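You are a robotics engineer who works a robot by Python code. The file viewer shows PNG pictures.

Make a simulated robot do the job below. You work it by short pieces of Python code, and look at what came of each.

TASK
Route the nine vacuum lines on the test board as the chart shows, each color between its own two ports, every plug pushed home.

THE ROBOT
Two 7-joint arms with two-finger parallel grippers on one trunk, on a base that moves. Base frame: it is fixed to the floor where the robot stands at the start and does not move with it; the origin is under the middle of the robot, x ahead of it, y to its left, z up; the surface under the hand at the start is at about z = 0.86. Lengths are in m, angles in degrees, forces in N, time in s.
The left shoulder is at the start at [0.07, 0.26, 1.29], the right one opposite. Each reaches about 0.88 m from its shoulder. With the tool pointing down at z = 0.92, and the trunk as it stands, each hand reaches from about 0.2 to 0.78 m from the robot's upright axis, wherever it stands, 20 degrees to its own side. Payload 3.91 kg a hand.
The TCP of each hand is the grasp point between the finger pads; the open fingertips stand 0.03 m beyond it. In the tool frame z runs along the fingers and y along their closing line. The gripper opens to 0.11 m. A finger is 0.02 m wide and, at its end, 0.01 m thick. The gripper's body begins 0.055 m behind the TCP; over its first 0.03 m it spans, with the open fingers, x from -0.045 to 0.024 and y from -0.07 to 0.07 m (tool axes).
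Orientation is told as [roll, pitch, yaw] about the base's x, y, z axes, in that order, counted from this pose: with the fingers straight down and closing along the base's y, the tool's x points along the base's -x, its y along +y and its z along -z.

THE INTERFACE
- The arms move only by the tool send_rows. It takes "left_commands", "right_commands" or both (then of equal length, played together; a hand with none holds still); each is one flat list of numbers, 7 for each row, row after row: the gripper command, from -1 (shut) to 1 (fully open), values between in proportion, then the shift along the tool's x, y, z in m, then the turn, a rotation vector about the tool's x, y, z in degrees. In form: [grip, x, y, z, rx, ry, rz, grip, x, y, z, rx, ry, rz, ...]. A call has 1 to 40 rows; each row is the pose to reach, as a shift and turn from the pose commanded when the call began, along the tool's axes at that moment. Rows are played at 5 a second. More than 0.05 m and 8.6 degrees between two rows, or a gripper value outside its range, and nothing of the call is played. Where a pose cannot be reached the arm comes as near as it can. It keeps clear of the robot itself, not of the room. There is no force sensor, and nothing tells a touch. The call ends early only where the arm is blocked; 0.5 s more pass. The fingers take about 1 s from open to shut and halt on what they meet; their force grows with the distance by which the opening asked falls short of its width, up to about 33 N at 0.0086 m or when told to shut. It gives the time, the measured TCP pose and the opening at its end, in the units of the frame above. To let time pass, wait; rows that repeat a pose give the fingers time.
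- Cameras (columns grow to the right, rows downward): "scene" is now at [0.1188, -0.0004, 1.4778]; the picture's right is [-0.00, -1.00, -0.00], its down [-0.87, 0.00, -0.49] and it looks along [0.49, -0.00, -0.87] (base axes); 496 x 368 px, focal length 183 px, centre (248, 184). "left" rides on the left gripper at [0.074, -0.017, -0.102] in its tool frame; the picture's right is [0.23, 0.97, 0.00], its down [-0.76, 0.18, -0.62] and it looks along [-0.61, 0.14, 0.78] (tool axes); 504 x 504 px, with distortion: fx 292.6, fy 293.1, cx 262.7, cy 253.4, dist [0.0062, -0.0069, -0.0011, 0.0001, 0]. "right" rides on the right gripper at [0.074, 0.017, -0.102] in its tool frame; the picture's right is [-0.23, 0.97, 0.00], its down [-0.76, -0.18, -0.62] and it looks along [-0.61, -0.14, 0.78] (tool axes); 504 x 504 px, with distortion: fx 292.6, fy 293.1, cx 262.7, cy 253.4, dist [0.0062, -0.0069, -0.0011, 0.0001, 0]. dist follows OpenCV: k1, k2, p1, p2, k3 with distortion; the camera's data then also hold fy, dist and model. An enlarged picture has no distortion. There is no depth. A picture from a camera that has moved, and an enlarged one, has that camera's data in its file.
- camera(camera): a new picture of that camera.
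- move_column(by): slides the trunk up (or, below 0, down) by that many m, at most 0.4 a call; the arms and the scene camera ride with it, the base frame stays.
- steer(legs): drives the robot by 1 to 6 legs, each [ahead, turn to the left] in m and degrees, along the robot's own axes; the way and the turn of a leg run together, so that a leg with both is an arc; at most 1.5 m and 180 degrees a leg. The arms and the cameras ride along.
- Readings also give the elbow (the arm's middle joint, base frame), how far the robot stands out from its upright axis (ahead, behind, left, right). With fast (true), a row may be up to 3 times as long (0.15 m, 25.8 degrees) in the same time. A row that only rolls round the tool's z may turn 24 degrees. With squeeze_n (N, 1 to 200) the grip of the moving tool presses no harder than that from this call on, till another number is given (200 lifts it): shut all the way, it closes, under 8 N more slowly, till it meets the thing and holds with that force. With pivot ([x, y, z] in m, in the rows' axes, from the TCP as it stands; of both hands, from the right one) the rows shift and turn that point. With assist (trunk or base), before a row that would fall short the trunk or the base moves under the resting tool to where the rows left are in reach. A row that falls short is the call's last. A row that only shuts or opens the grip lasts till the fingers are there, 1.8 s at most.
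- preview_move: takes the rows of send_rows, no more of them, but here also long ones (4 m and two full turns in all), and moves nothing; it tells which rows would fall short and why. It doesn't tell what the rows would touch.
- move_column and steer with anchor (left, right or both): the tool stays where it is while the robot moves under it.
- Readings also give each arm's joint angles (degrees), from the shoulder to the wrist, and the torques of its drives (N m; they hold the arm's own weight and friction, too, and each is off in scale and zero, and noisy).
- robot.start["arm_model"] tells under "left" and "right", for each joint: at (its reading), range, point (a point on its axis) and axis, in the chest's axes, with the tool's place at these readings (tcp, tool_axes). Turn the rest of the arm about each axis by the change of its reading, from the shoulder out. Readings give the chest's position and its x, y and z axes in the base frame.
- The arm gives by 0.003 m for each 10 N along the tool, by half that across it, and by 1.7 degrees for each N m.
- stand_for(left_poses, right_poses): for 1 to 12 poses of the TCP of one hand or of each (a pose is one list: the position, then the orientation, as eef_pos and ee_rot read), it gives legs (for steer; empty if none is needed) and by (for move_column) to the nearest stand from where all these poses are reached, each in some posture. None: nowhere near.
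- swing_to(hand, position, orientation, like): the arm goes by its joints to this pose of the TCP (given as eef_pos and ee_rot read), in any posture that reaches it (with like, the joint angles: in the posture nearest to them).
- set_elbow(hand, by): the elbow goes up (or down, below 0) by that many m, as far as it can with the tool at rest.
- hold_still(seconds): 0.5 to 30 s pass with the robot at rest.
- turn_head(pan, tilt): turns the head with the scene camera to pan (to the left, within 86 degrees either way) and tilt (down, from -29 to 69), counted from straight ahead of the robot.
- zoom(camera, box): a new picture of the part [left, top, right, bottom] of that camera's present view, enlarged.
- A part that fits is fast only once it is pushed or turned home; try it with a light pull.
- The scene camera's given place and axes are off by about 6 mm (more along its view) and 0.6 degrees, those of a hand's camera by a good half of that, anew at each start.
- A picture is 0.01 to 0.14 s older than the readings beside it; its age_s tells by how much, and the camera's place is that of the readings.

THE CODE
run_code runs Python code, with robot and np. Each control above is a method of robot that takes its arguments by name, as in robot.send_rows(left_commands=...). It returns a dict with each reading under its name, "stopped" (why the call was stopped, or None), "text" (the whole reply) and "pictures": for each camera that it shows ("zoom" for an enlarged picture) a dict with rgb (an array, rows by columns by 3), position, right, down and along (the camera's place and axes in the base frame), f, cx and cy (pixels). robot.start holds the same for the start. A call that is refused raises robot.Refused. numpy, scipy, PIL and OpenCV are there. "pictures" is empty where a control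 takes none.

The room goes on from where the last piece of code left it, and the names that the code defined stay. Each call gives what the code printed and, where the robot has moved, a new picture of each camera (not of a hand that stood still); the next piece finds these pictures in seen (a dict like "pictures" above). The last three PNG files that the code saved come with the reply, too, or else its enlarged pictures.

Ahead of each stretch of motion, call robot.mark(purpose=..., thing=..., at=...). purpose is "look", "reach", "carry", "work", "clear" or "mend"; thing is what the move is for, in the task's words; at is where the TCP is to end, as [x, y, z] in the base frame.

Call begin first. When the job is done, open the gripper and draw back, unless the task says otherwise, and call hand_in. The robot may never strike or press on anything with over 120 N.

Request:
begin()

```text
The code runs in /workdir/runs/start0.
t: 0.0
left_eef_pos: [0.4547, 0.0483, 1.2326]
left_ee_rot: [0.0, 0.0, 0.1]
left_opening: 0.1102
left_joint angles: [137.4, 5.4, -116.3, 105.0, -56.7, 40.2, -169.3]
left_joint torques: [23.2, 4.89, 5.67, -5.85, -0.08, -0.01, 0.01]
left_elbow: [0.3353, 0.268, 1.5584]
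right_eef_pos: [0.4142, -0.3247, 1.1332]
right_ee_rot: [0.0, 0.0, 0.0]
right_opening: 0.1102
right_joint angles: [-35.1, 144.0, 28.9, 129.8, -47.9, 19.6, 167.7]
right_joint torques: [10.52, 6.17, 4.81, -1.27, -0.08, -0.03, 0.0]
right_elbow: [0.2738, -0.4713, 1.5333]
trunk travel left (down, up): [-0.8, 0.14]
robot x, y, heading: [-0.0033, 0.0008, 0.2]
stands out: [0.503, 0.284, 0.339, 0.55]
chest position: [-0.0006, 0.0002, 1.2899]
chest axes: [[1.0, 0.0, -0.0002], [0.0, 1.0, 0.0001], [0.0002, -0.0001, 1.0]]
head pan, tilt: [-0.1, 60.9]
at 0 s; pictures: scene, right, left
```

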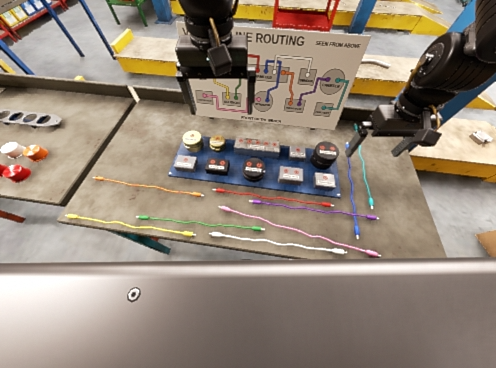

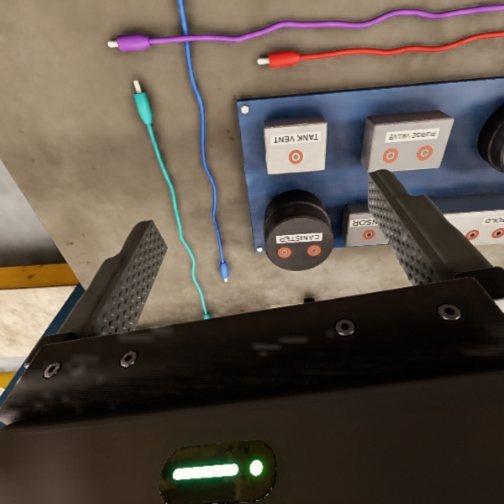

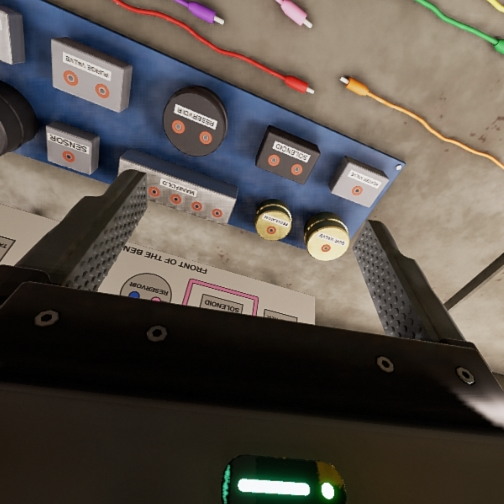

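```python
import numpy as np, json
from PIL import Image
print(robot.start.keys())
print(robot.start['arm_model'])
for k,v in robot.start['pictures'].items():
    print(k,{a:(b if a!='rgb' else b.shape) for a,b in v.items()})
z=robot.zoom(camera='scene',box=[180,20,380,140])
print(z['text'])
Image.fromarray(z['pictures']['zoom']['rgb']).save('a.png')
z=robot.zoom(camera='scene',box=[160,110,360,230])
Image.fromarray(z['pictures']['zoom']['rgb']).save('b.png')
print({a:(b if a!='rgb' else b.shape) for a,b in z['pictures']['zoom'].items()})
```

```text
dict_keys(['stopped', 'text', 't', 'left_eef_pos', 'left_ee_rot', 'left_opening', 'left_joint angles', 'left_joint torques', 'left_elbow', 'right_eef_pos', 'right_ee_rot', 'right_opening', 'right_joint angles', 'right_joint torques', 'right_elbow', 'trunk travel left (down, up)', 'robot x, y, heading', 'stands out', 'chest position', 'chest axes', 'head pan, tilt', 'pictures', 'arm_model'])
{'left': {'at': [137.37, 5.37, -116.26, 105.04, -56.66, 40.24, -169.31], 'range': [[-66.0, 170.0], [-23.0, 147.0], [-147.0, 147.0], [2.0, 144.0], [-84.0, 84.0], [-115.0, 115.0], [-172.0, 172.0]], 'point': [[0.0698, 0.188, 0.0001], [0.0698, 0.2603, 0.0], [0.1463, 0.271, 0.0832], [0.3368, 0.2681, 0.2699], [0.4052, 0.0579, 0.1925], [0.4544, 0.0487, 0.1333], [0.4544, 0.0487, 0.0783]], 'axis': [[0.0, -1.0, 0.0001], [-0.7358, 0.0001, 0.6772], [-0.6742, -0.0937, -0.7326], [0.6318, 0.4405, -0.6378], [-0.7504, 0.1412, -0.6458], [0.1849, 0.9828, 0.0], [0.0003, -0.0001, 1.0]], 'slides': [False, False, False, False, False, False, False], 'tcp': [0.4543, 0.0487, -0.0567], 'tool_axes': [[-1.0, -0.0006, 0.0003], [-0.0006, 1.0, 0.0001], [-0.0003, 0.0001, -1.0]]}, 'right': {'at': [-35.15, 144.04, 28.94, 129.79, -47.87, 19.56, 167.72], 'range': [[-66.0, 170.0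], [-23.0, 147.0], [-147.0, 147.0], [2.0, 144.0], [-84.0, 84.0], [-115.0, 115.0], [-172.0, 172.0]], 'point': [[0.0698, -0.1876, 0.0001], [0.0698, -0.26, 0.0001], [0.1227, -0.3266, 0.0753], [0.2733, -0.47, 0.2422], [0.3895, -0.3192, 0.1059], [0.4148, -0.3247, 0.0328], [0.4149, -0.3247, -0.0222]], 'axis': [[0.0, -1.0, 0.0001], [-0.8178, 0.0001, 0.5755], [0.4659, -0.5872, 0.662], [-0.0999, 0.7084, 0.6987], [0.9206, -0.2005, 0.335], [0.2129, 0.9771, -0.0002], [0.0002, -0.0002, -1.0]], 'slides': [False, False, False, False, False, False, False], 'tcp': [0.4149, -0.3248, -0.1572], 'tool_axes': [[-1.0, 0.0002, -0.0002], [0.0002, 1.0, -0.0002], [0.0002, -0.0002, -1.0]]}}
scene {'position': array([ 1.1880e-01, -4.0000e-04,  1.4778e+00]), 'right': array([-2.1e-03, -1.0e+00, -1.0e-04]), 'down': array([-0.8735,  0.0019, -0.4868]), 'along': array([ 0.4868, -0.0009, -0.8735]), 'f': 182.8, 'cx': 248.0, 'cy': 184.0, 'age_s': 0.047, 'rgb': (368, 496, 3)}
right {'position': array([ 0.3406, -0.3073,  1.2341]), 'right': array([2.287e-01, 9.735e-01, 1.000e-04]), 'down': array([ 0.761 , -0.1789,  0.6235]), 'along': array([ 0.607 , -0.1425, -0.7818]), 'f': 292.6, 'cx': 262.7, 'cy': 253.4, 'fy': 293.1, 'dist': array([ 0.0062, -0.0069, -0.0011,  0.0001,  0.    ]), 'model': 'radial', 'age_s': 0.04, 'rgb': (504, 504, 3)}
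left {'position': array([0.3802, 0.0308, 1.3349]), 'right': array([-2.291e-01,  9.734e-01, -7.000e-04]), 'down': array([0.762 , 0.1797, 0.6222]), 'along': array([ 0.6057,  0.142 , -0.7829]), 'f': 292.6, 'cx': 262.7, 'cy': 253.4, 'fy': 293.1, 'dist': array([ 0.0062, -0.0069, -0.0011,  0.0001,  0.    ]), 'model': 'radial', 'age_s': 0.026, 'rgb': (504, 504, 3)}
2.48 times; it has an f, cx and cy of its own
{'position': array([ 1.1880e-01, -4.0000e-04,  1.4778e+00]), 'right': array([-2.1e-03, -1.0e+00, -1.0e-04]), 'down': array([-0.8735,  0.0019, -0.4868]), 'along': array([ 0.4868, -0.0009, -0.8735]), 'f': 453.4, 'cx': 218.2, 'cy': 218.7, 'age_s': 0.047, 'rgb': (368, 496, 3)}
at 0 s; pictures: a.png, b.png
```

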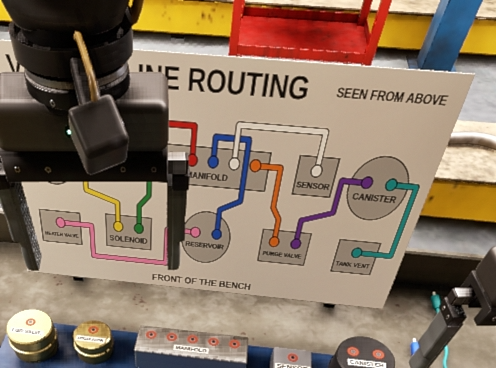

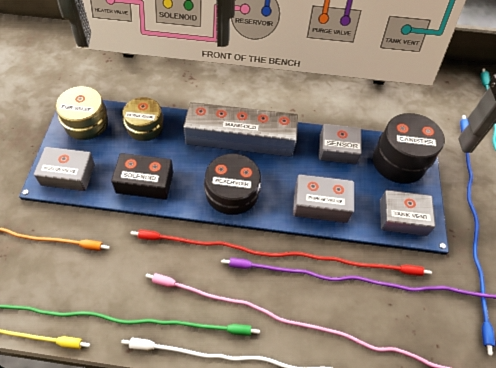

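```python
def Z(cam,box,fn=None):
    z=robot.zoom(camera=cam,box=box)['pictures']['zoom']
    if fn: Image.fromarray(z['rgb']).save(fn)
    return z
z1=Z('scene',[245,50,350,128],'a.png')
z2=Z('scene',[175,50,280,128],'b.png')
z3=Z('scene',[50,150,230,284],'c.png')
```

```text
at 0 s; pictures: a.png, b.png, c.png
```

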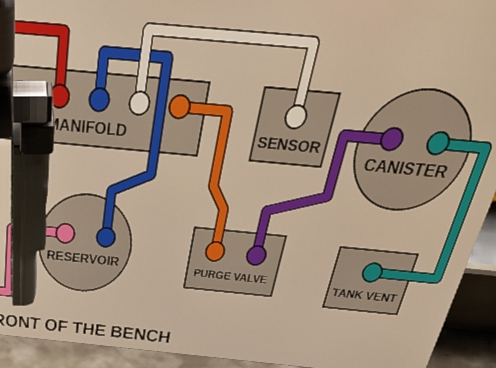

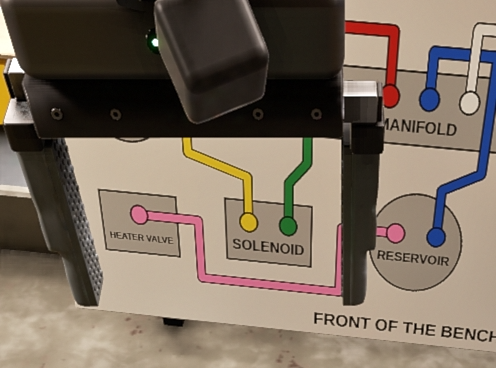

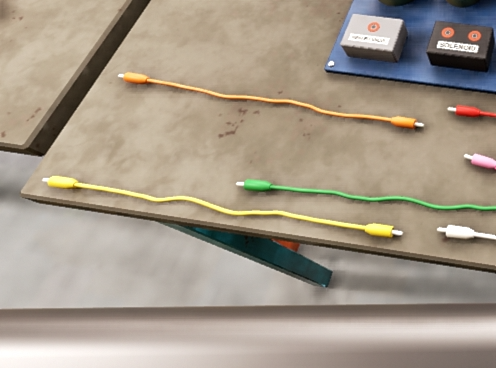

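```python
z1=Z('right',[90,10,210,130],'a.png')
z2=Z('right',[240,90,460,310],'b.png')
z3=Z('left',[260,10,400,150],'c.png')
print({a:(b if a!='rgb' else b.shape) for a,b in z1.items()})
```

```text
{'position': array([ 0.3406, -0.3073,  1.2341]), 'right': array([2.287e-01, 9.735e-01, 1.000e-04]), 'down': array([ 0.761 , -0.1789,  0.6235]), 'along': array([ 0.607 , -0.1425, -0.7818]), 'f': 1228.4, 'cx': 724.6, 'cy': 1018.7, 'age_s': 0.04, 'rgb': (504, 504, 3)}
at 0 s; pictures: a.png, b.png, c.png
```

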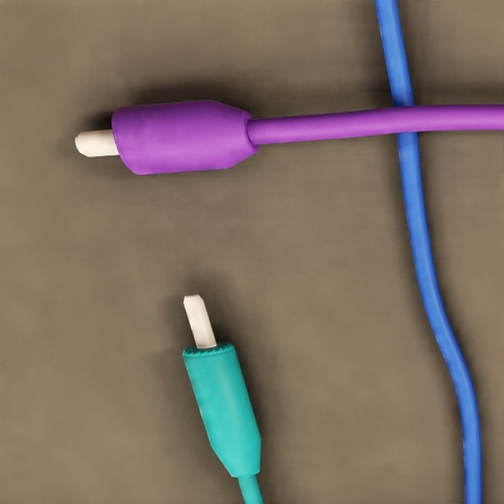

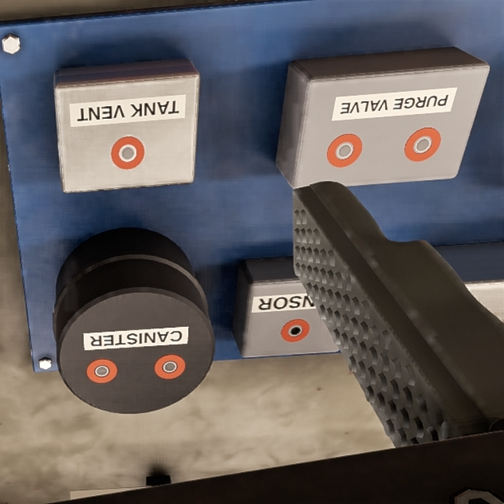

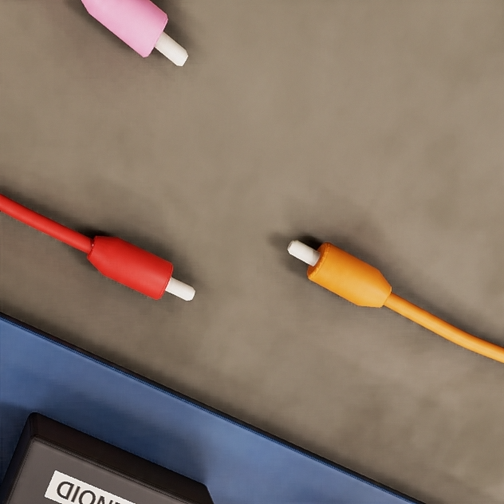

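```python
import time, cv2, pickle
from scipy.spatial.transform import Rotation as Rot
def camR(p): return np.stack([p['right'],p['down'],p['along']],1)
def mosaic(cam,box,s=6):
    # hi-res undistorted mosaic with pinhole model f*s
    W,H=(496,368) if cam=='scene' else (504,504)
    tw,th=W/s,H/s
    l,t,r,b=box
    tiles=[]
    xs=np.arange(l,r,tw-4); ys=np.arange(t,b,th-4)
    for y in ys:
        for x in xs:
            x0=min(x,W-tw); y0=min(y,H-th)
            tiles.append(Z(cam,[float(x0),float(y0),float(x0+tw),float(y0+th)]))
    f=tiles[0]['f']
    cx=tiles[0]['cx']; cy=tiles[0]['cy']
    OW=int((r-l)*s); OH=int((b-t)*s)
    out=np.zeros((OH,OW,3),np.uint8)
    for z in tiles:
        k=f/z['f']
        M=np.array([[k,0,cx-k*z['cx']],[0,k,cy-k*z['cy']]])
        w=cv2.warpAffine(z['rgb'],M,(OW,OH),flags=cv2.INTER_LINEAR)
        m=cv2.warpAffine(np.ones(z['rgb'].shape[:2],np.float32),M,(OW,OH))>0.999
        out[m]=w[m]
    p=dict(tiles[0]); p['rgb']=out
    return p
t0=time.time()
S0=mosaic('scene',[56,116,390,266])
print(time.time()-t0,S0['rgb'].shape,S0['f'],S0['cx'],S0['cy'])
Image.fromarray(S0['rgb']).save('a.png')
```

```text
8.062102794647217 (900, 2004, 3) 1096.4 1151.5 408.0
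at 0 s; pictures: none, as the robot has not moved
```

View /workdir/runs/start0/a.png

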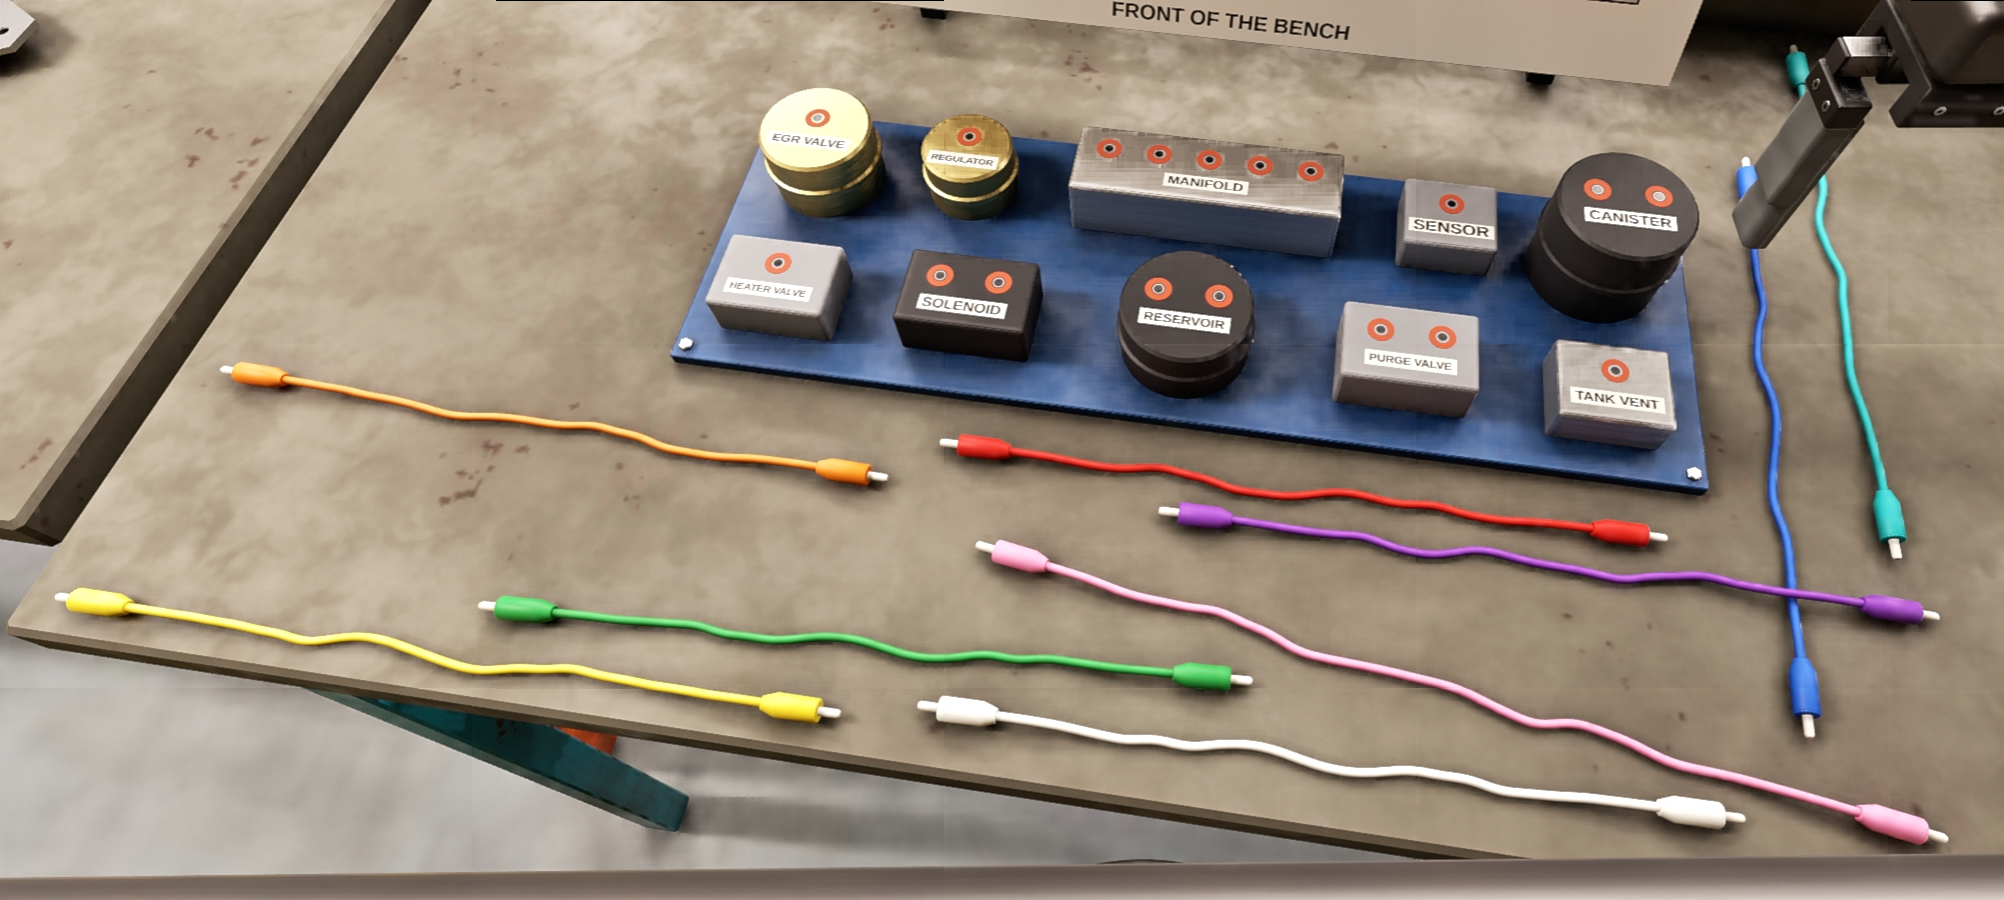

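```python
L0=mosaic('left',[0,0,504,330],s=4)
R0=mosaic('right',[0,0,504,330],s=4)
Image.fromarray(L0['rgb']).save('L0.png');Image.fromarray(R0['rgb']).save('R0.png')
print(L0['f'],L0['cx'],L0['cy'],R0['f'],R0['cx'],R0['cy'])
```

```text
1153.5 1041.6 1002.1 1153.5 1041.6 1002.1
at 0 s; pictures: none, as the robot has not moved
```

View /workdir/runs/start0/L0.png

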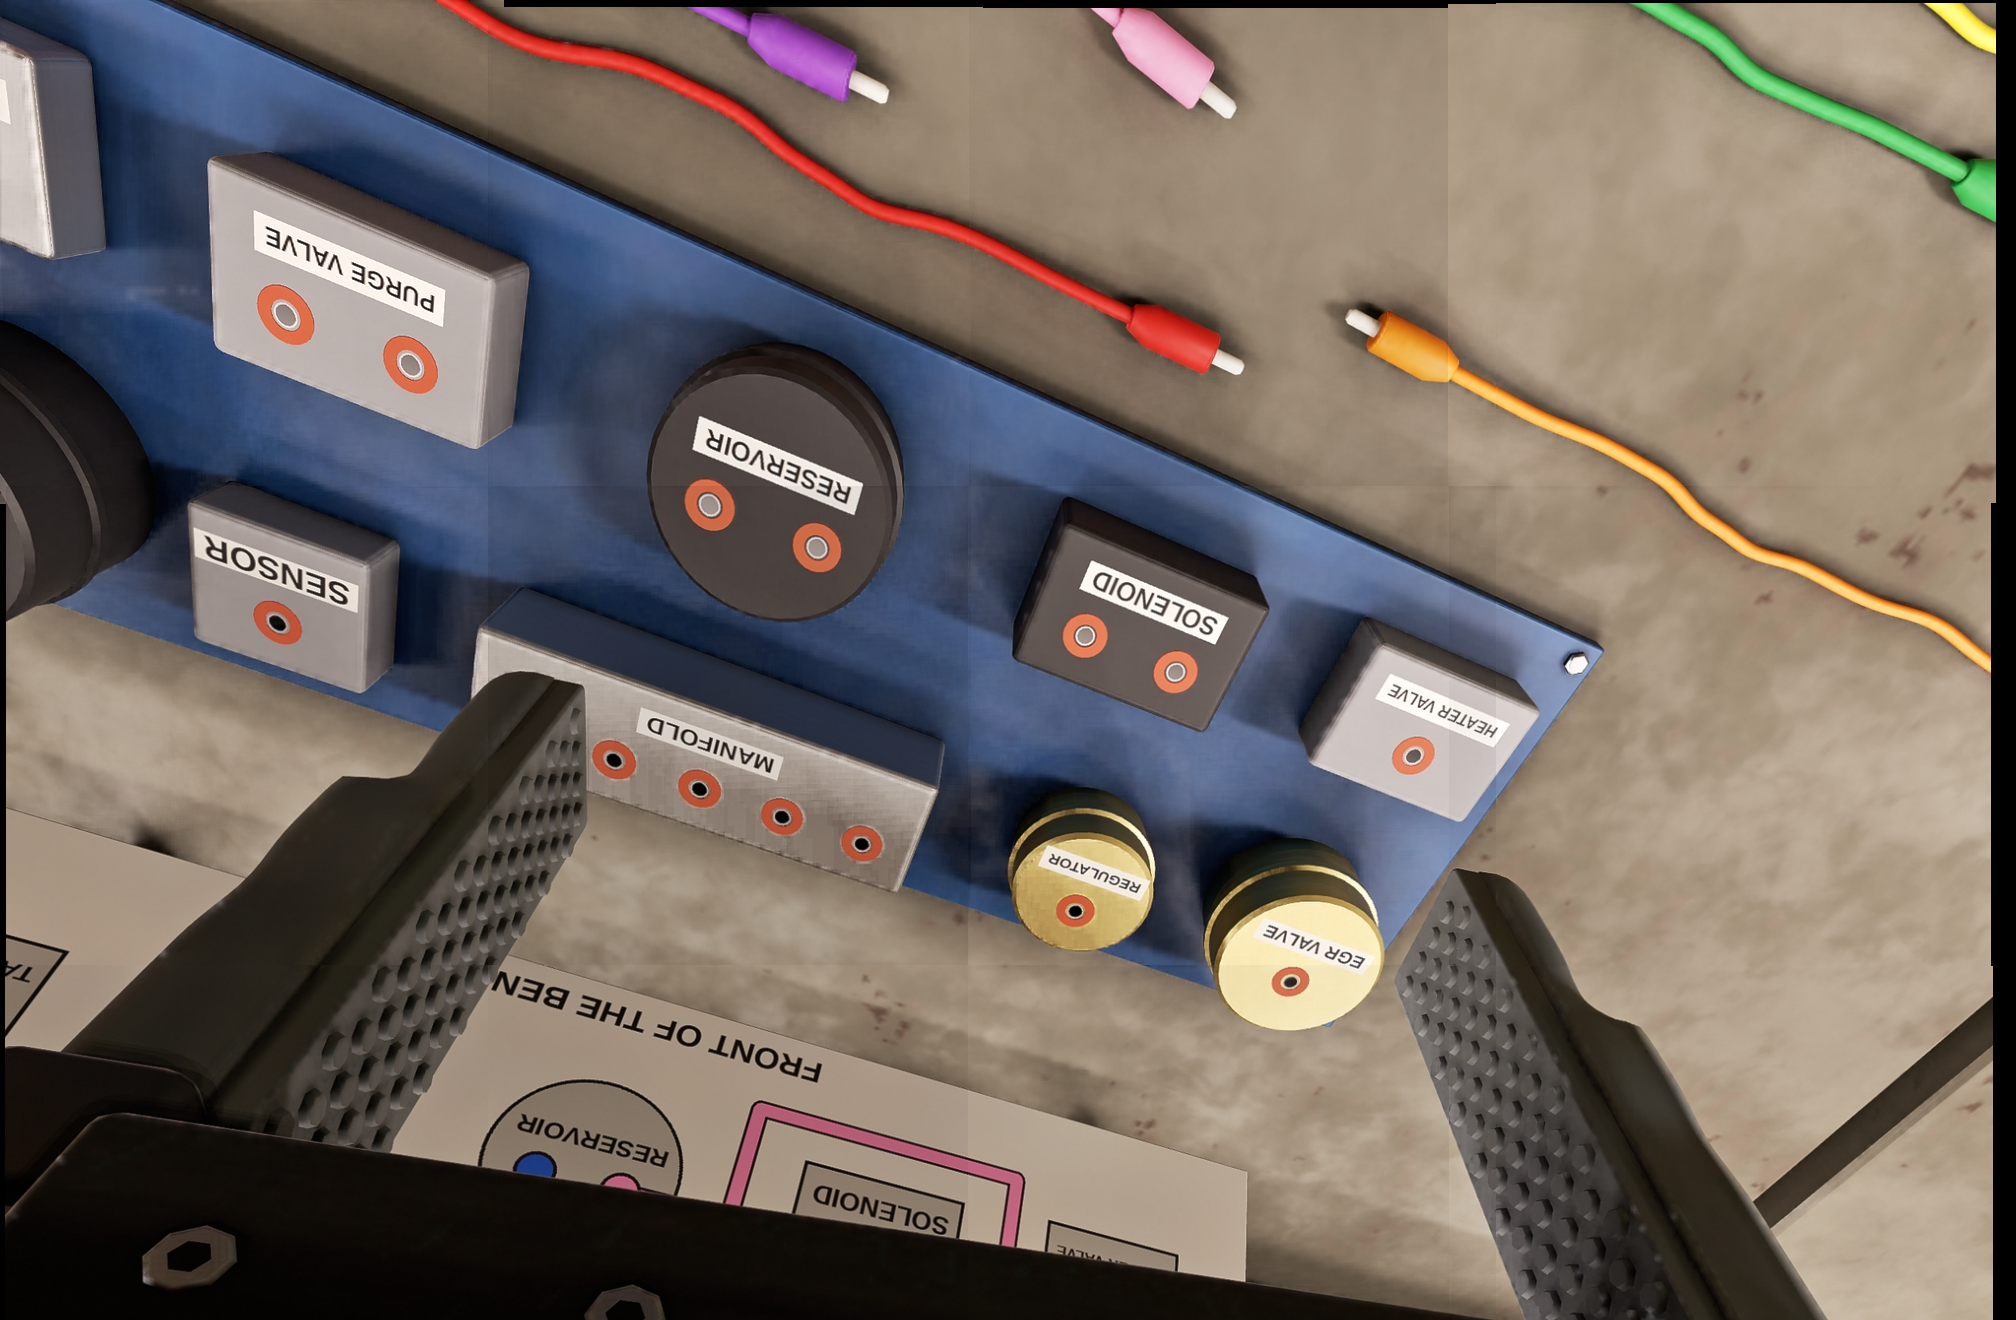

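View /workdir/runs/start0/R0.png

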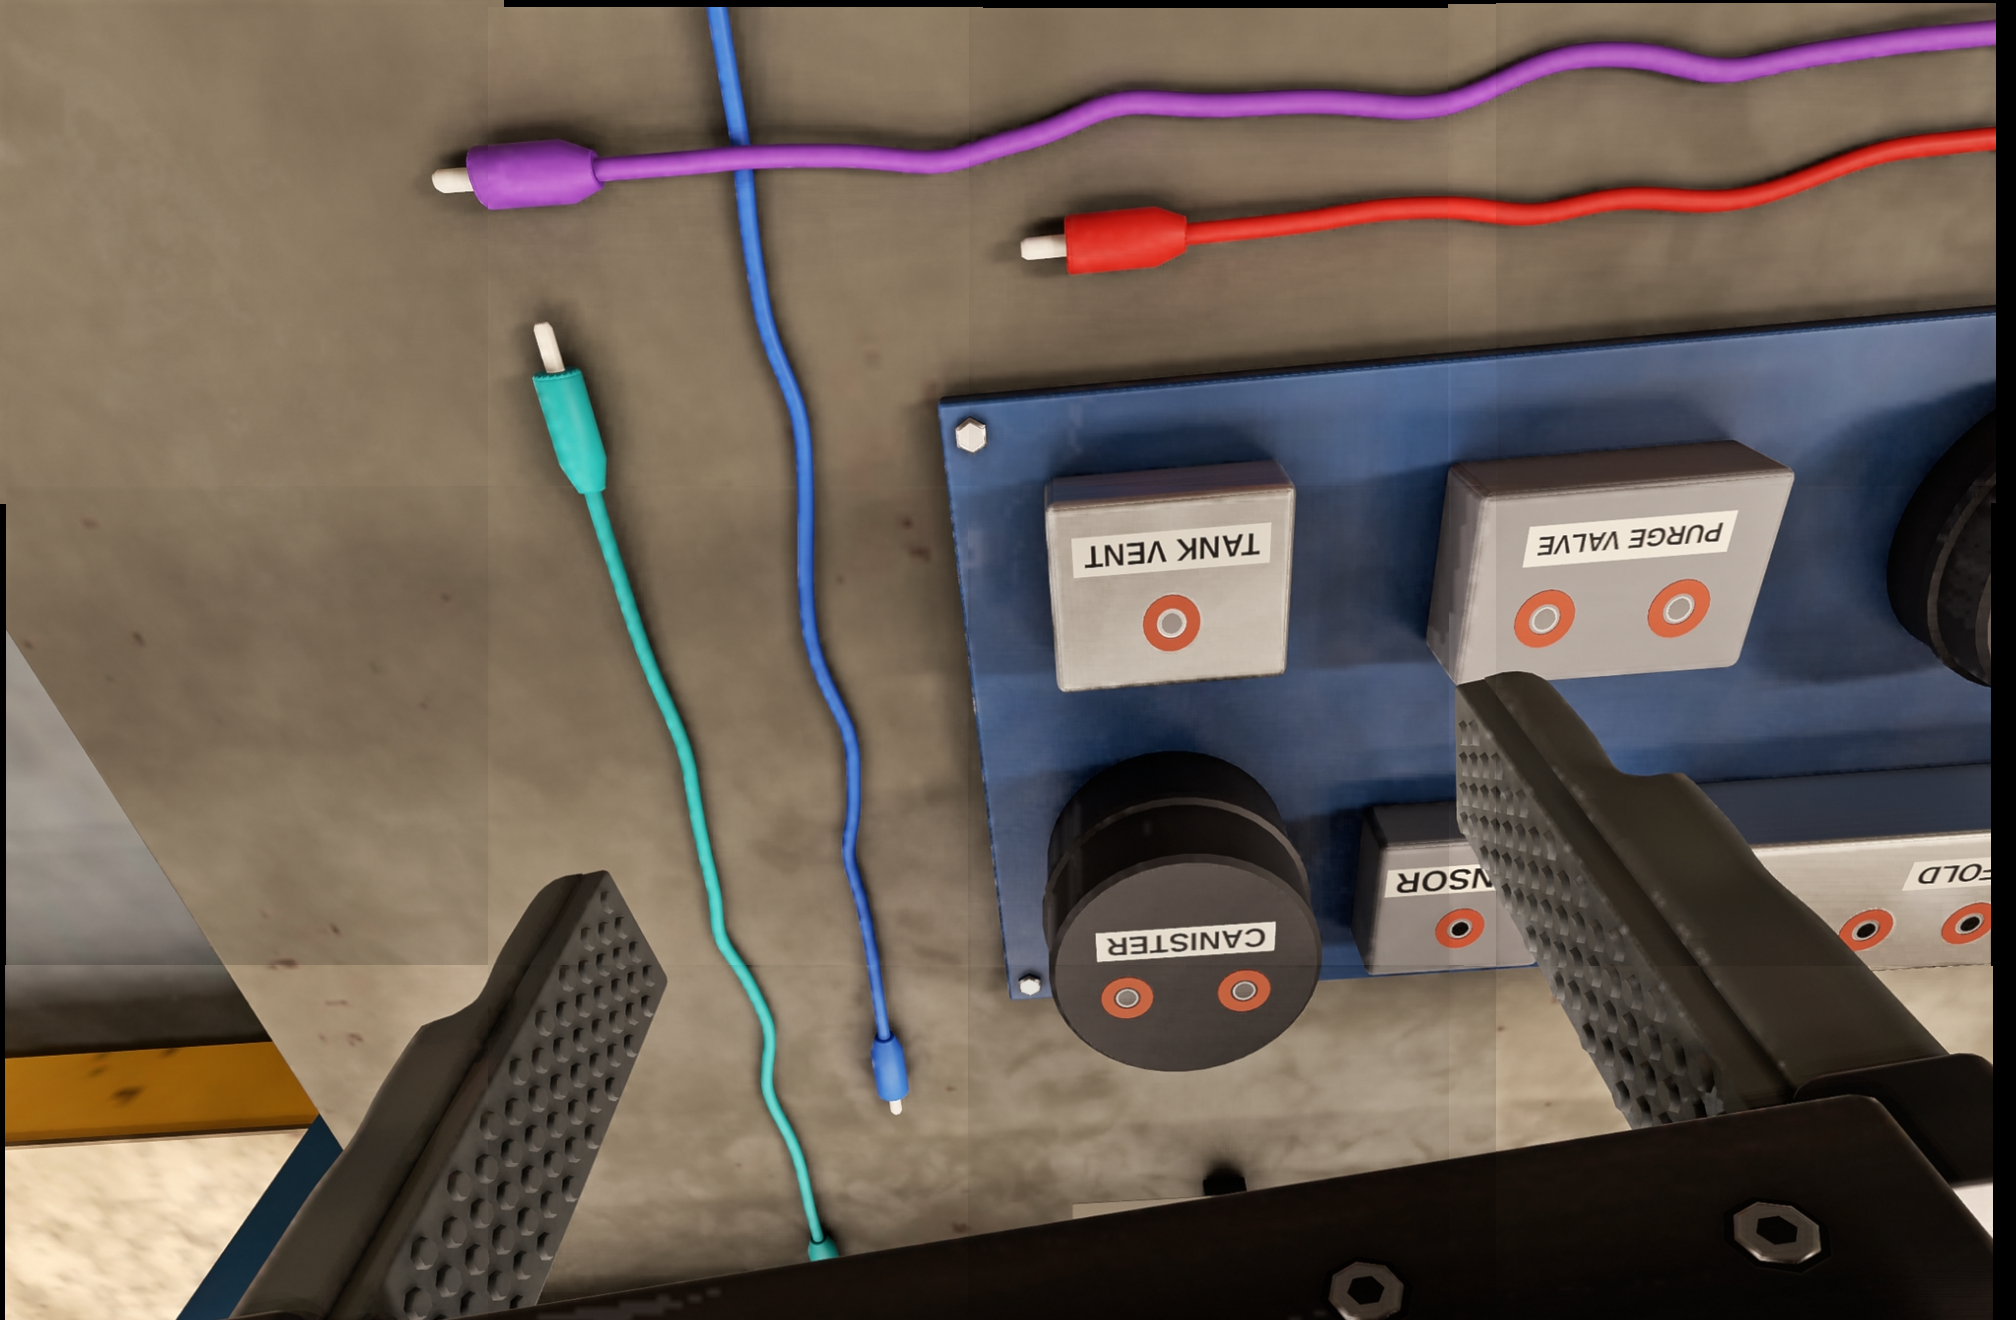

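```python
from scipy.optimize import least_squares
from scipy import ndimage as ndi
def ray(p,uv):
    d=camR(p)@np.array([(uv[0]-p['cx'])/p['f'],(uv[1]-p['cy'])/p['f'],1.]); return d/np.linalg.norm(d)
def proj(p,X):
    c=(np.asarray(X)-p['position'])@camR(p)
    return np.stack([p['cx']+p['f']*c[...,0]/c[...,2],p['cy']+p['f']*c[...,1]/c[...,2]],-1)
def onz(p,uv,z):
    d=ray(p,uv); return p['position']+d*(z-p['position'][2])/d[2]
def tri(obs):
    A=np.zeros((3,3));b=np.zeros(3)
    for p,uv in obs:
        d=ray(p,uv);M=np.eye(3)-np.outer(d,d);A+=M;b+=M@p['position']
    X=np.linalg.solve(A,b)
    return X,[np.linalg.norm(np.cross(X-p['position'],ray(p,uv))) for p,uv in obs]
def ringfit(img,uv,r=40):
    x0,y0=int(max(uv[0]-r,0)),int(max(uv[1]-r,0))
    c=img[y0:int(uv[1]+r),x0:int(uv[0]+r)].astype(np.float32)
    s=4
    c=cv2.resize(c,None,fx=s,fy=s,interpolation=cv2.INTER_CUBIC)
    o=c[...,0]-c[...,1]
    th=0.5*(np.percentile(o,97)+np.percentile(o,30))
    m=ndi.binary_fill_holes(o>th)
    lab,n=ndi.label(m)
    k=lab[int((uv[1]-y0)*s),int((uv[0]-x0)*s)]
    if k==0: return None
    cs,_=cv2.findContours((lab==k).astype(np.uint8),cv2.RETR_EXTERNAL,cv2.CHAIN_APPROX_NONE)
    e=cv2.fitEllipse(max(cs,key=len))
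    return np.array([x0+(e[0][0]+.5)/s,y0+(e[0][1]+.5)/s]),np.array(e[1])/s
sp=dict(egr=(817,118),reg=(969,136),m1=(1109,148),m2=(1159,154),m3=(1209,160),m4=(1260,165),m5=(1310,171),sen=(1451,204),c1=(1597,189),c2=(1658,196),heat=(778,263),s1=(940,275),s2=(998,282),r1=(1158,289),r2=(1219,296),p1=(1380,329),p2=(1442,337),tank=(1614,370))
lp=dict(egr=(1290,981),reg=(1075,911),m1=(861,843),m2=(781,816),m3=(699,788),m4=(614,759),sen=(277,622),heat=(1413,755),s1=(1175,672),s2=(1085,635),r1=(817,547),r2=(709,504),p1=(410,364),p2=(286,314))
rp=dict(tank=(1171,622),p2=(1544,618),p1=(1679,608),c2=(1127,997),c1=(1244,990),sen=(1460,928),m5=(1866,929))
obs0={}
for nm,P,D,r in (('S',S0,sp,24),('L',L0,lp,42),('R',R0,rp,42)):
    for k,uv in D.items():
        f=ringfit(P['rgb'],uv,r); obs0.setdefault(k,[]).append((nm,f[0],f[1]))
PP=dict(S=S0,L=L0,R=R0)
for k,o in obs0.items():
    X,e=tri([(PP[n],uv) for n,uv,_ in o])
    print(k,X.round(4),np.round(np.array(e)*1000,1),[ (n,np.round(uv,1).tolist(),round(max(ax)/PP[n]['f']*((X-PP[n]['position'])@PP[n]['along'])*1000,1)) for n,uv,ax in o])
```

```text
egr [0.6961 0.2384 0.8762] [5.5 5.5] [('S', [817.8, 118.1], np.float64(18.0)), ('L', [1290.5, 981.8], np.float64(18.9))]
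reg [0.6687 0.1214 0.8892] [6.8 6.8] [('S', [969.5, 136.5], np.float64(17.5)), ('L', [1075.3, 911.1], np.float64(17.7))]
m1 [0.6374 0.0207 0.9145] [6.9 6.9] [('S', [1109.4, 148.5], np.float64(16.9)), ('L', [861.8, 843.9], np.float64(17.2))]
m2 [ 0.6285 -0.0127  0.9195] [6.8 6.8] [('S', [1159.3, 154.2], np.float64(16.7)), ('L', [782.0, 816.9], np.float64(17.2))]
m3 [ 0.6206 -0.0456  0.9234] [6.6 6.6] [('S', [1209.5, 159.8], np.float64(16.6)), ('L', [699.5, 789.0], np.float64(17.4))]
m4 [ 0.6138 -0.0782  0.9257] [6.3 6.3] [('S', [1260.1, 165.5], np.float64(16.7)), ('L', [614.1, 760.0], np.float64(17.8))]
m5 [ 0.5982 -0.1041  0.9368] [3.2 3.2] [('S', [1310.9, 171.4], np.float64(16.3)), ('R', [1866.5, 929.9], np.float64(17.4))]
sen [ 0.6055 -0.2135  0.8939] [7.5 5.8 2. ] [('S', [1451.7, 203.9], np.float64(17.3)), ('L', [277.7, 622.9], np.float64(20.9)), ('R', [1460.0, 928.6], np.float64(18.0))]
c1 [ 0.5962 -0.2952  0.9175] [1. 1.] [('S', [1597.7, 189.6], np.float64(18.7)), ('R', [1244.2, 990.5], np.float64(18.5))]
c2 [ 0.5921 -0.3356  0.9152] [0.9 0.9] [('S', [1659.0, 196.5], np.float64(19.0)), ('R', [1127.3, 997.9], np.float64(18.4))]
heat [0.5688 0.2483 0.8707] [5.5 5.5] [('S', [778.2, 263.2], np.float64(18.3)), ('L', [1413.4, 755.9], np.float64(19.4))]
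s1 [0.5486 0.1322 0.8866] [6.3 6.3] [('S', [940.2, 275.4], np.float64(18.2)), ('L', [1175.6, 672.0], np.float64(18.3))]
s2 [0.5401 0.0923 0.8914] [6.5 6.5] [('S', [998.6, 282.6], np.float64(18.0)), ('L', [1085.2, 635.7], np.float64(17.8))]
r1 [ 0.5216 -0.0116  0.9132] [6.4 6.4] [('S', [1158.5, 288.9], np.float64(17.5)), ('L', [817.0, 547.5], np.float64(18.5))]
r2 [ 0.5143 -0.049   0.9164] [6.3 6.3] [('S', [1219.1, 296.3], np.float64(17.4)), ('L', [709.8, 504.8], np.float64(19.1))]
p1 [ 0.4995 -0.1524  0.8993] [6.8 5.7 1.4] [('S', [1380.9, 329.5], np.float64(17.2)), ('L', [410.5, 365.0], np.float64(21.6)), ('R', [1679.0, 608.7], np.float64(20.2))]
p2 [ 0.4935 -0.1904  0.8998] [6.8 5.6 1.5] [('S', [1442.6, 337.2], np.float64(17.4)), ('L', [285.8, 314.9], np.float64(22.5)), ('R', [1544.7, 619.0], np.float64(19.4))]
tank [ 0.4796 -0.2977  0.8772] [0.5 0.5] [('S', [1615.4, 370.7], np.float64(18.4)), ('R', [1171.8, 623.2], np.float64(18.3))]
at 0 s; pictures: none, as the robot has not moved
```

```python
R_down=np.diag([-1.,1,-1])
def rpy2R(r): return Rot.from_euler('xyz',r,degrees=True).as_matrix()@R_down
def R2rpy(R): return Rot.from_matrix(R@R_down.T).as_euler('xyz',degrees=True)
st=robot.start
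for h,P in (('left',L0),('right',R0)):
    Rt=rpy2R(st[h+'_ee_rot']);pt=np.array(st[h+'_eef_pos'])
    print(h,st[h+'_eef_pos'],st[h+'_ee_rot'],(Rt.T@(P['position']-pt)).round(4),(Rt.T@camR(P)).round(4).T)
extra={'boltL':[('S',(685.5,343.5)),('L',(1576,663.5))],'boltR':[('S',(1694,472.5)),('R',(971,436))],
'redL':[('S',(940.5,442.3)),('L',(1243,368))],'redR':[('S',(1667,537.3)),('R',(1021,250))],
'purL':[('S',(1158.5,510.7)),('L',(887,95))],'purR':[('S',(1939,617)),('R',(434,181))],
'pinkL':[('S',(976.5,545)),('L',(1233,112))],'oraR':[('S',(887,478)),('L',(1348,316.5))],
'tealN':[('S',(1897,557)),('R',(542,324))],'blueF':[('S',(1745,158)),('R',(896.5,1113))]}
def corr(p,c):
    q=dict(p); R=camR(p); q['position']=p['position']+R@c[:3]; R2=R@Rot.from_rotvec(c[3:]).as_matrix()
    q['right'],q['down'],q['along']=R2[:,0],R2[:,1],R2[:,2]; return q
names=list(obs0)+list(extra)
O={k:[(n,uv) for n,uv,_ in obs0[k]] for k in obs0}; O.update(extra)
X0=np.array([tri([(PP[n],uv) for n,uv in O[k]])[0] for k in names])
tips=[k for k in extra if not k.startswith('bolt')]
def res(x):
    C={n:corr(PP[n],x[6*i:6*i+6]) for i,n in enumerate('SLR')}
    X=dict(zip(names,x[18:].reshape(-1,3))); r=[]
    for k in names:
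        for n,uv in O[k]: r+=list((proj(C[n],X[k])-uv)/(0.4 if k in obs0 else 1.2))
    r+=list(x[:3]/[.003,.003,.005])+list(x[3:6]/.007)
    for i in (1,2): r+=list(x[6*i:6*i+3]/.002)+list(x[6*i+3:6*i+6]/.005)
    for g in (['m1','m2','m3','m4','m5'],['c1','c2'],['s1','s2'],['r1','r2'],['p1','p2'],['boltL','boltR']):
        z=np.array([X[k][2] for k in g]); r+=list((z-z.mean())/.0001)
    z=np.array([X[k][2] for k in tips]); r+=list((z-z.mean())/.001)
    return np.array(r)
s=least_squares(res,np.r_[np.zeros(18),X0.ravel()],x_scale=.001)
print(s.cost,len(s.fun)-len(s.x)); print(s.x[:18].reshape(3,6)*[1000,1000,1000,57.3,57.3,57.3])
XP=dict(zip(names,s.x[18:].reshape(-1,3)))
for k in names: print(k,XP[k].round(4))
CAL={'scene':s.x[:6].copy(),'left':s.x[6:12].copy(),'right':s.x[12:18].copy()}
print(np.round(s.fun,1))
```

```text
left [0.4547, 0.0483, 1.2326] [0.0, 0.0, 0.1] [ 0.0745 -0.0174 -0.1023] [[ 2.274e-01  9.738e-01  7.000e-04]
 [-7.623e-01  1.784e-01 -6.222e-01]
 [-6.059e-01  1.409e-01  7.829e-01]]
right [0.4142, -0.3247, 1.1332] [0.0, 0.0, 0.0] [ 0.0736  0.0174 -0.1009] [[-2.287e-01  9.735e-01 -1.000e-04]
 [-7.610e-01 -1.789e-01 -6.235e-01]
 [-6.070e-01 -1.425e-01  7.818e-01]]
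809.3304929375207 57
[[  2.21876452   5.97015245 -14.54714555   0.7843905    0.05546192
    0.47372776]
 [ -3.3272683    0.73092054  -4.43250984  -0.8937917    1.4155846
    0.16866705]
 [  5.69249624  -0.08710394   5.90281017  -0.45008094  -2.05592955
   -0.23502615]]
egr [0.6743 0.23   0.9173]
reg [0.6649 0.1233 0.9074]
m1 [0.6425 0.0238 0.9209]
m2 [ 0.6371 -0.0101  0.9209]
m3 [ 0.6319 -0.0439  0.9209]
m4 [ 0.6266 -0.0776  0.9209]
m5 [ 0.6152 -0.1103  0.9214]
sen [ 0.6258 -0.2229  0.871 ]
c1 [ 0.5962 -0.3052  0.9213]
c2 [ 0.5903 -0.3445  0.9214]
heat [0.5625 0.246  0.8953]
s1 [0.5497 0.135  0.8973]
s2 [0.5436 0.0956 0.8973]
r1 [ 0.532  -0.0103  0.9044]
r2 [ 0.526  -0.0494  0.9044]
p1 [ 0.5122 -0.1585  0.8808]
p2 [ 0.5059 -0.1975  0.881 ]
tank [ 0.4819 -0.307   0.8783]
boltL [0.5224 0.3171 0.8534]
boltR [ 0.4208 -0.3552  0.8534]
redL [0.4477 0.1341 0.8473]
redR [ 0.3796 -0.3294  0.8452]
purL [ 0.3989 -0.0103  0.8467]
purR [ 0.3247 -0.482   0.8454]
pinkL [0.3753 0.1041 0.847 ]
oraR [0.4222 0.1664 0.8472]
tealN [ 0.3631 -0.4703  0.8457]
blueF [ 0.695  -0.4722  0.8445]
[  0.8   0.4   0.5   0.4   0.7   0.1   0.4   0.2  -2.2  -7.8  -0.4  -4.3
  -4.2  -8.7  -1.5  -4.8  -6.5  -9.4  -2.7  -5.1  -9.4 -10.4  -4.1  -5.6
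 -13.5   4.1  -5.8  -0.1  -0.3  10.1  -1.4   2.1   1.3   3.    1.2   5.3
   1.    2.7  -0.4   3.5   0.1   1.7   3.6   1.6   2.1   1.6   4.7   1.
   2.7   1.2   4.7  -0.1   2.8   0.5   3.4  -0.2   1.9   0.2   2.1  -1.4
   1.3  -0.5   5.6   5.9  -3.    5.9   3.1  -2.6   1.9   4.8  -0.2   4.3
  -0.6  -2.4  -0.4  -1.   -0.3  -0.4  -0.2   4.3  -0.7   2.1   2.3  -1.7
   0.9  -0.7   2.    2.9   0.8   1.5   0.2  -2.   -0.1  -0.7   3.3   0.6
   1.6   0.5   1.   -1.    0.4  -0.4   3.7   1.9   1.7   1.2   2.4   2.6
   1.    1.5   1.8  -0.2   0.9  -0.2   5.3   0.1   3.3  -0.2   0.7   2.
  -2.9   2.    0.1   1.2  -1.7   0.4  -2.2  -3.1   4.9   0.6   2.8  -0.
   3.   -1.6  -7.2  -0.8  -0.7  -0.9  -1.1  -1.4   4.1  -0.1   0.1   0.
  -0.    0.1  -0.1  -1.1   1.1   0.2  -0.2   1.2  -0.9   0.6  -0.7   0.9
   1.   -0.5  -1.6]
at 0 s; pictures: none, as the robot has not moved
```

```python
O['m4'].append(O['m5'].pop())
def res(x):
    C={n:corr(PP[n],x[6*i:6*i+6]) for i,n in enumerate('SLR')}
    X=dict(zip(names,x[18:].reshape(-1,3))); r=[]
    for k in names:
        for n,uv in O[k]: r+=list((proj(C[n],X[k])-uv)/(0.4 if k in obs0 else 1.2))
    r+=list(x[:3]/[.003,.003,.005])+list(x[3:6]/.007)
    for i in (1,2): r+=list(x[6*i:6*i+3]/.002)+list(x[6*i+3:6*i+6]/.005)
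    for g in (['m1','m2','m3','m4','m5'],['c1','c2'],['s1','s2'],['r1','r2'],['p1','p2'],['boltL','boltR']):
        z=np.array([X[k][2] for k in g]); r+=list((z-z.mean())/.0001)
    z=np.array([X[k][2] for k in tips]); r+=list((z-z.mean())/.001)
    return np.array(r)
s=least_squares(res,np.r_[np.zeros(18),X0.ravel()],x_scale=.001)
print(s.cost,len(s.fun)-len(s.x)); print(s.x[:18].reshape(3,6)*[1000,1000,1000,57.3,57.3,57.3])
XP=dict(zip(names,s.x[18:].reshape(-1,3)))
for k in names: print(k,XP[k].round(4))
CAL={'scene':s.x[:6].copy(),'left':s.x[6:12].copy(),'right':s.x[12:18].copy()}
print(np.round(s.fun,1))
```

```text
5.398802500848481 57
[[ 3.42764117  0.07291133  2.62452725  0.31694388  0.47273659  0.18442206]
 [ 1.79273066  0.11832975  0.59649427  0.03877572  0.13170341  0.01579321]
 [-0.36749026  0.38050398 -0.69085169  0.04442385  0.14705919  0.10820936]]
egr [0.665  0.2172 0.917 ]
reg [0.655  0.1136 0.9093]
m1 [0.6403 0.017  0.913 ]
m2 [ 0.635  -0.0168  0.913 ]
m3 [ 0.6298 -0.0507  0.913 ]
m4 [ 0.6245 -0.0845  0.913 ]
m5 [ 0.6194 -0.1185  0.913 ]
sen [ 0.6046 -0.2151  0.8968]
c1 [ 0.5819 -0.2952  0.9373]
c2 [ 0.5761 -0.333   0.9373]
heat [0.5552 0.2322 0.8989]
s1 [0.5417 0.125  0.9032]
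s2 [0.5359 0.0872 0.9032]
r1 [ 0.5232 -0.0149  0.9132]
r2 [ 0.5174 -0.0528  0.9132]
p1 [ 0.4987 -0.154   0.903 ]
p2 [ 0.4929 -0.1918  0.903 ]
tank [ 0.4715 -0.2976  0.8969]
boltL [0.5127 0.2945 0.8687]
boltR [ 0.4144 -0.3448  0.8687]
redL [0.4411 0.1227 0.8638]
redR [ 0.3737 -0.3199  0.8639]
purL [ 0.3935 -0.0144  0.8638]
purR [ 0.3236 -0.4662  0.8636]
pinkL [0.3721 0.095  0.8636]
oraR [0.4171 0.1536 0.8635]
tealN [ 0.36   -0.4545  0.864 ]
blueF [ 0.6751 -0.4512  0.8635]
[-0.2 -0.1 -0.1 -0.1  0.   0.   0.   0.   0.  -0.   0.  -0.  -0.  -0.1
  0.  -0.1 -0.1  0.1 -0.   0.1 -0.3  0.3 -0.  -0.3 -0.   0.4 -0.  -0.
 -0.1 -0.1 -0.1  0.2 -0.  -0.3  0.   0.1  0.   0.  -0.  -0.  -0.  -0.
 -0.1 -0.  -0.1 -0.  -0.   0.  -0.   0.   0.1 -0.   0.1  0.   0.  -0.1
  0.  -0.   0.1  0.   0.1  0.   0.1 -0.  -0.1  0.1  0.1 -0.   0.1 -0.1
  0.1  0.1 -0.1 -0.1 -0.1 -0.2 -0.1 -0.1  0.3  0.2  0.2  0.2  0.5  0.7
  0.3  0.3 -0.2  0.2 -0.1  0.1  0.   0.4  0.   0.1  0.7 -0.   0.3  0.
 -0.7 -0.5 -0.4 -0.1  0.3 -0.2  0.2 -0.   0.  -0.4  0.1 -0.2  0.   0.6
  0.1  0.2  0.6 -0.1  0.4 -0.1  1.1  0.   0.5  0.8  1.2  0.5  0.9  0.1
  0.3  0.1  0.5  0.1 -0.2  0.2 -0.3  0.2  0.5  0.4 -0.  -0.   0.   0.
  0.  -0.   0.   0.  -0.  -0.   0.  -0.   0.   0.  -0.   0.1  0.2  0.1
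 -0.1 -0.1 -0.2  0.3 -0.2]
at 0 s; pictures: none, as the robot has not moved
```

```python
S0c=corr(S0,CAL['scene']);L0c=corr(L0,CAL['left']);R0c=corr(R0,CAL['right'])
ZP=0.8637
def ortho(p,z,xr,yr,res=0.0005):
    xs=np.arange(xr[1],xr[0],-res);ys=np.arange(yr[1],yr[0],-res)
    Xg,Yg=np.meshgrid(xs,ys,indexing='ij')
    uv=proj(p,np.stack([Xg,Yg,np.full_like(Xg,z)],-1))-.5
    return cv2.remap(p['rgb'],uv[...,0].astype(np.float32),uv[...,1].astype(np.float32),cv2.INTER_CUBIC)
im=ortho(S0c,ZP,(0.15,0.85),(-0.55,0.7),0.0007).copy()
for x in np.arange(.2,.85,.1):
    r=int((.85-x)/.0007);cv2.line(im,(0,r),(im.shape[1],r),(255,255,255),1);cv2.putText(im,'%.1f'%x,(2,r-3),0,.5,(255,255,0),1)
for y in np.arange(-.5,.7,.1):
    c=int((.7-y)/.0007);cv2.line(im,(c,0),(c,im.shape[0]),(255,255,255),1);cv2.putText(im,'%.1f'%y,(c+2,15),0,.5,(255,255,0),1)
Image.fromarray(im).save('top.png')
pl=dict(orangeL=((221,369),(287,380)),orangeR=((887,478),(818,466)),redL=((940,442),(1011,451)),redR=((1667,537),(1592,528)),purpleL=((1158,511),(1233,520)),purpleR=((1939,617),(1862,602)),pinkL=((976,545),(1047,566)),pinkR=((1947,838),(1859,812)),greenL=((479,605),(555,611)),greenR=((1252,681),(1175,672)),yellowL=((55,597),(131,607)),yellowR=((840,713),(762,703)),whiteL=((918,705),(997,716)),whiteR=((1745,819),(1659,806)),blueN=((1810,737),(1800,660)),tealN=((1897,557),(1884,492)),tealF=((1793,46),(1803,85)))
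for k,(a,b) in pl.items():
    A=onz(S0c,a,ZP);B=onz(S0c,b,ZP);d=A-B
    print(k,A.round(3),round(np.linalg.norm(d),4),round(np.degrees(np.arctan2(d[1],d[0])),1))
o=ortho(R0c,ZP,(0.355,0.395),(-0.33,-0.26),0.0001);Image.fromarray(o).save('a.png')
sc=corr(st['pictures']['scene'],CAL['scene'])
print('chart feet',onz(S0c,(933,17),.857),onz(S0c,(1540,83),.857))
```

```text
orangeL [0.498 0.595 0.864] 0.0466 79.4
orangeR [0.417 0.154 0.864] 0.0445 -101.1
redL [0.442 0.123 0.864] 0.0455 81.6
redR [ 0.374 -0.32   0.864] 0.0445 -97.9
purpleL [ 0.393 -0.014  0.864] 0.0458 82.2
purpleR [ 0.323 -0.466  0.864] 0.0429 -102.6
pinkL [0.372 0.096 0.864] 0.045 72.4
pinkR [ 0.203 -0.427  0.864] 0.0443 -107.5
greenL [0.336 0.381 0.864] 0.045 85.0
greenR [ 0.289 -0.065  0.864] 0.0435 -97.2
yellowL [0.343 0.627 0.864] 0.047 82.2
yellowR [0.273 0.164 0.864] 0.0443 -97.6
whiteL [0.277 0.121 0.864] 0.0446 81.8
whiteR [ 0.213 -0.323  0.864] 0.0447 -98.9
blueN [ 0.256 -0.37   0.864] 0.0436 170.2
tealN [ 0.361 -0.455  0.864] 0.0432 171.1
tealF [ 0.791 -0.521  0.864] 0.0428 -6.6
chart feet [0.83379907 0.16335824 0.857     ] [ 0.75853234 -0.3160247   0.857     ]
at 0 s; pictures: top.png, a.png
```

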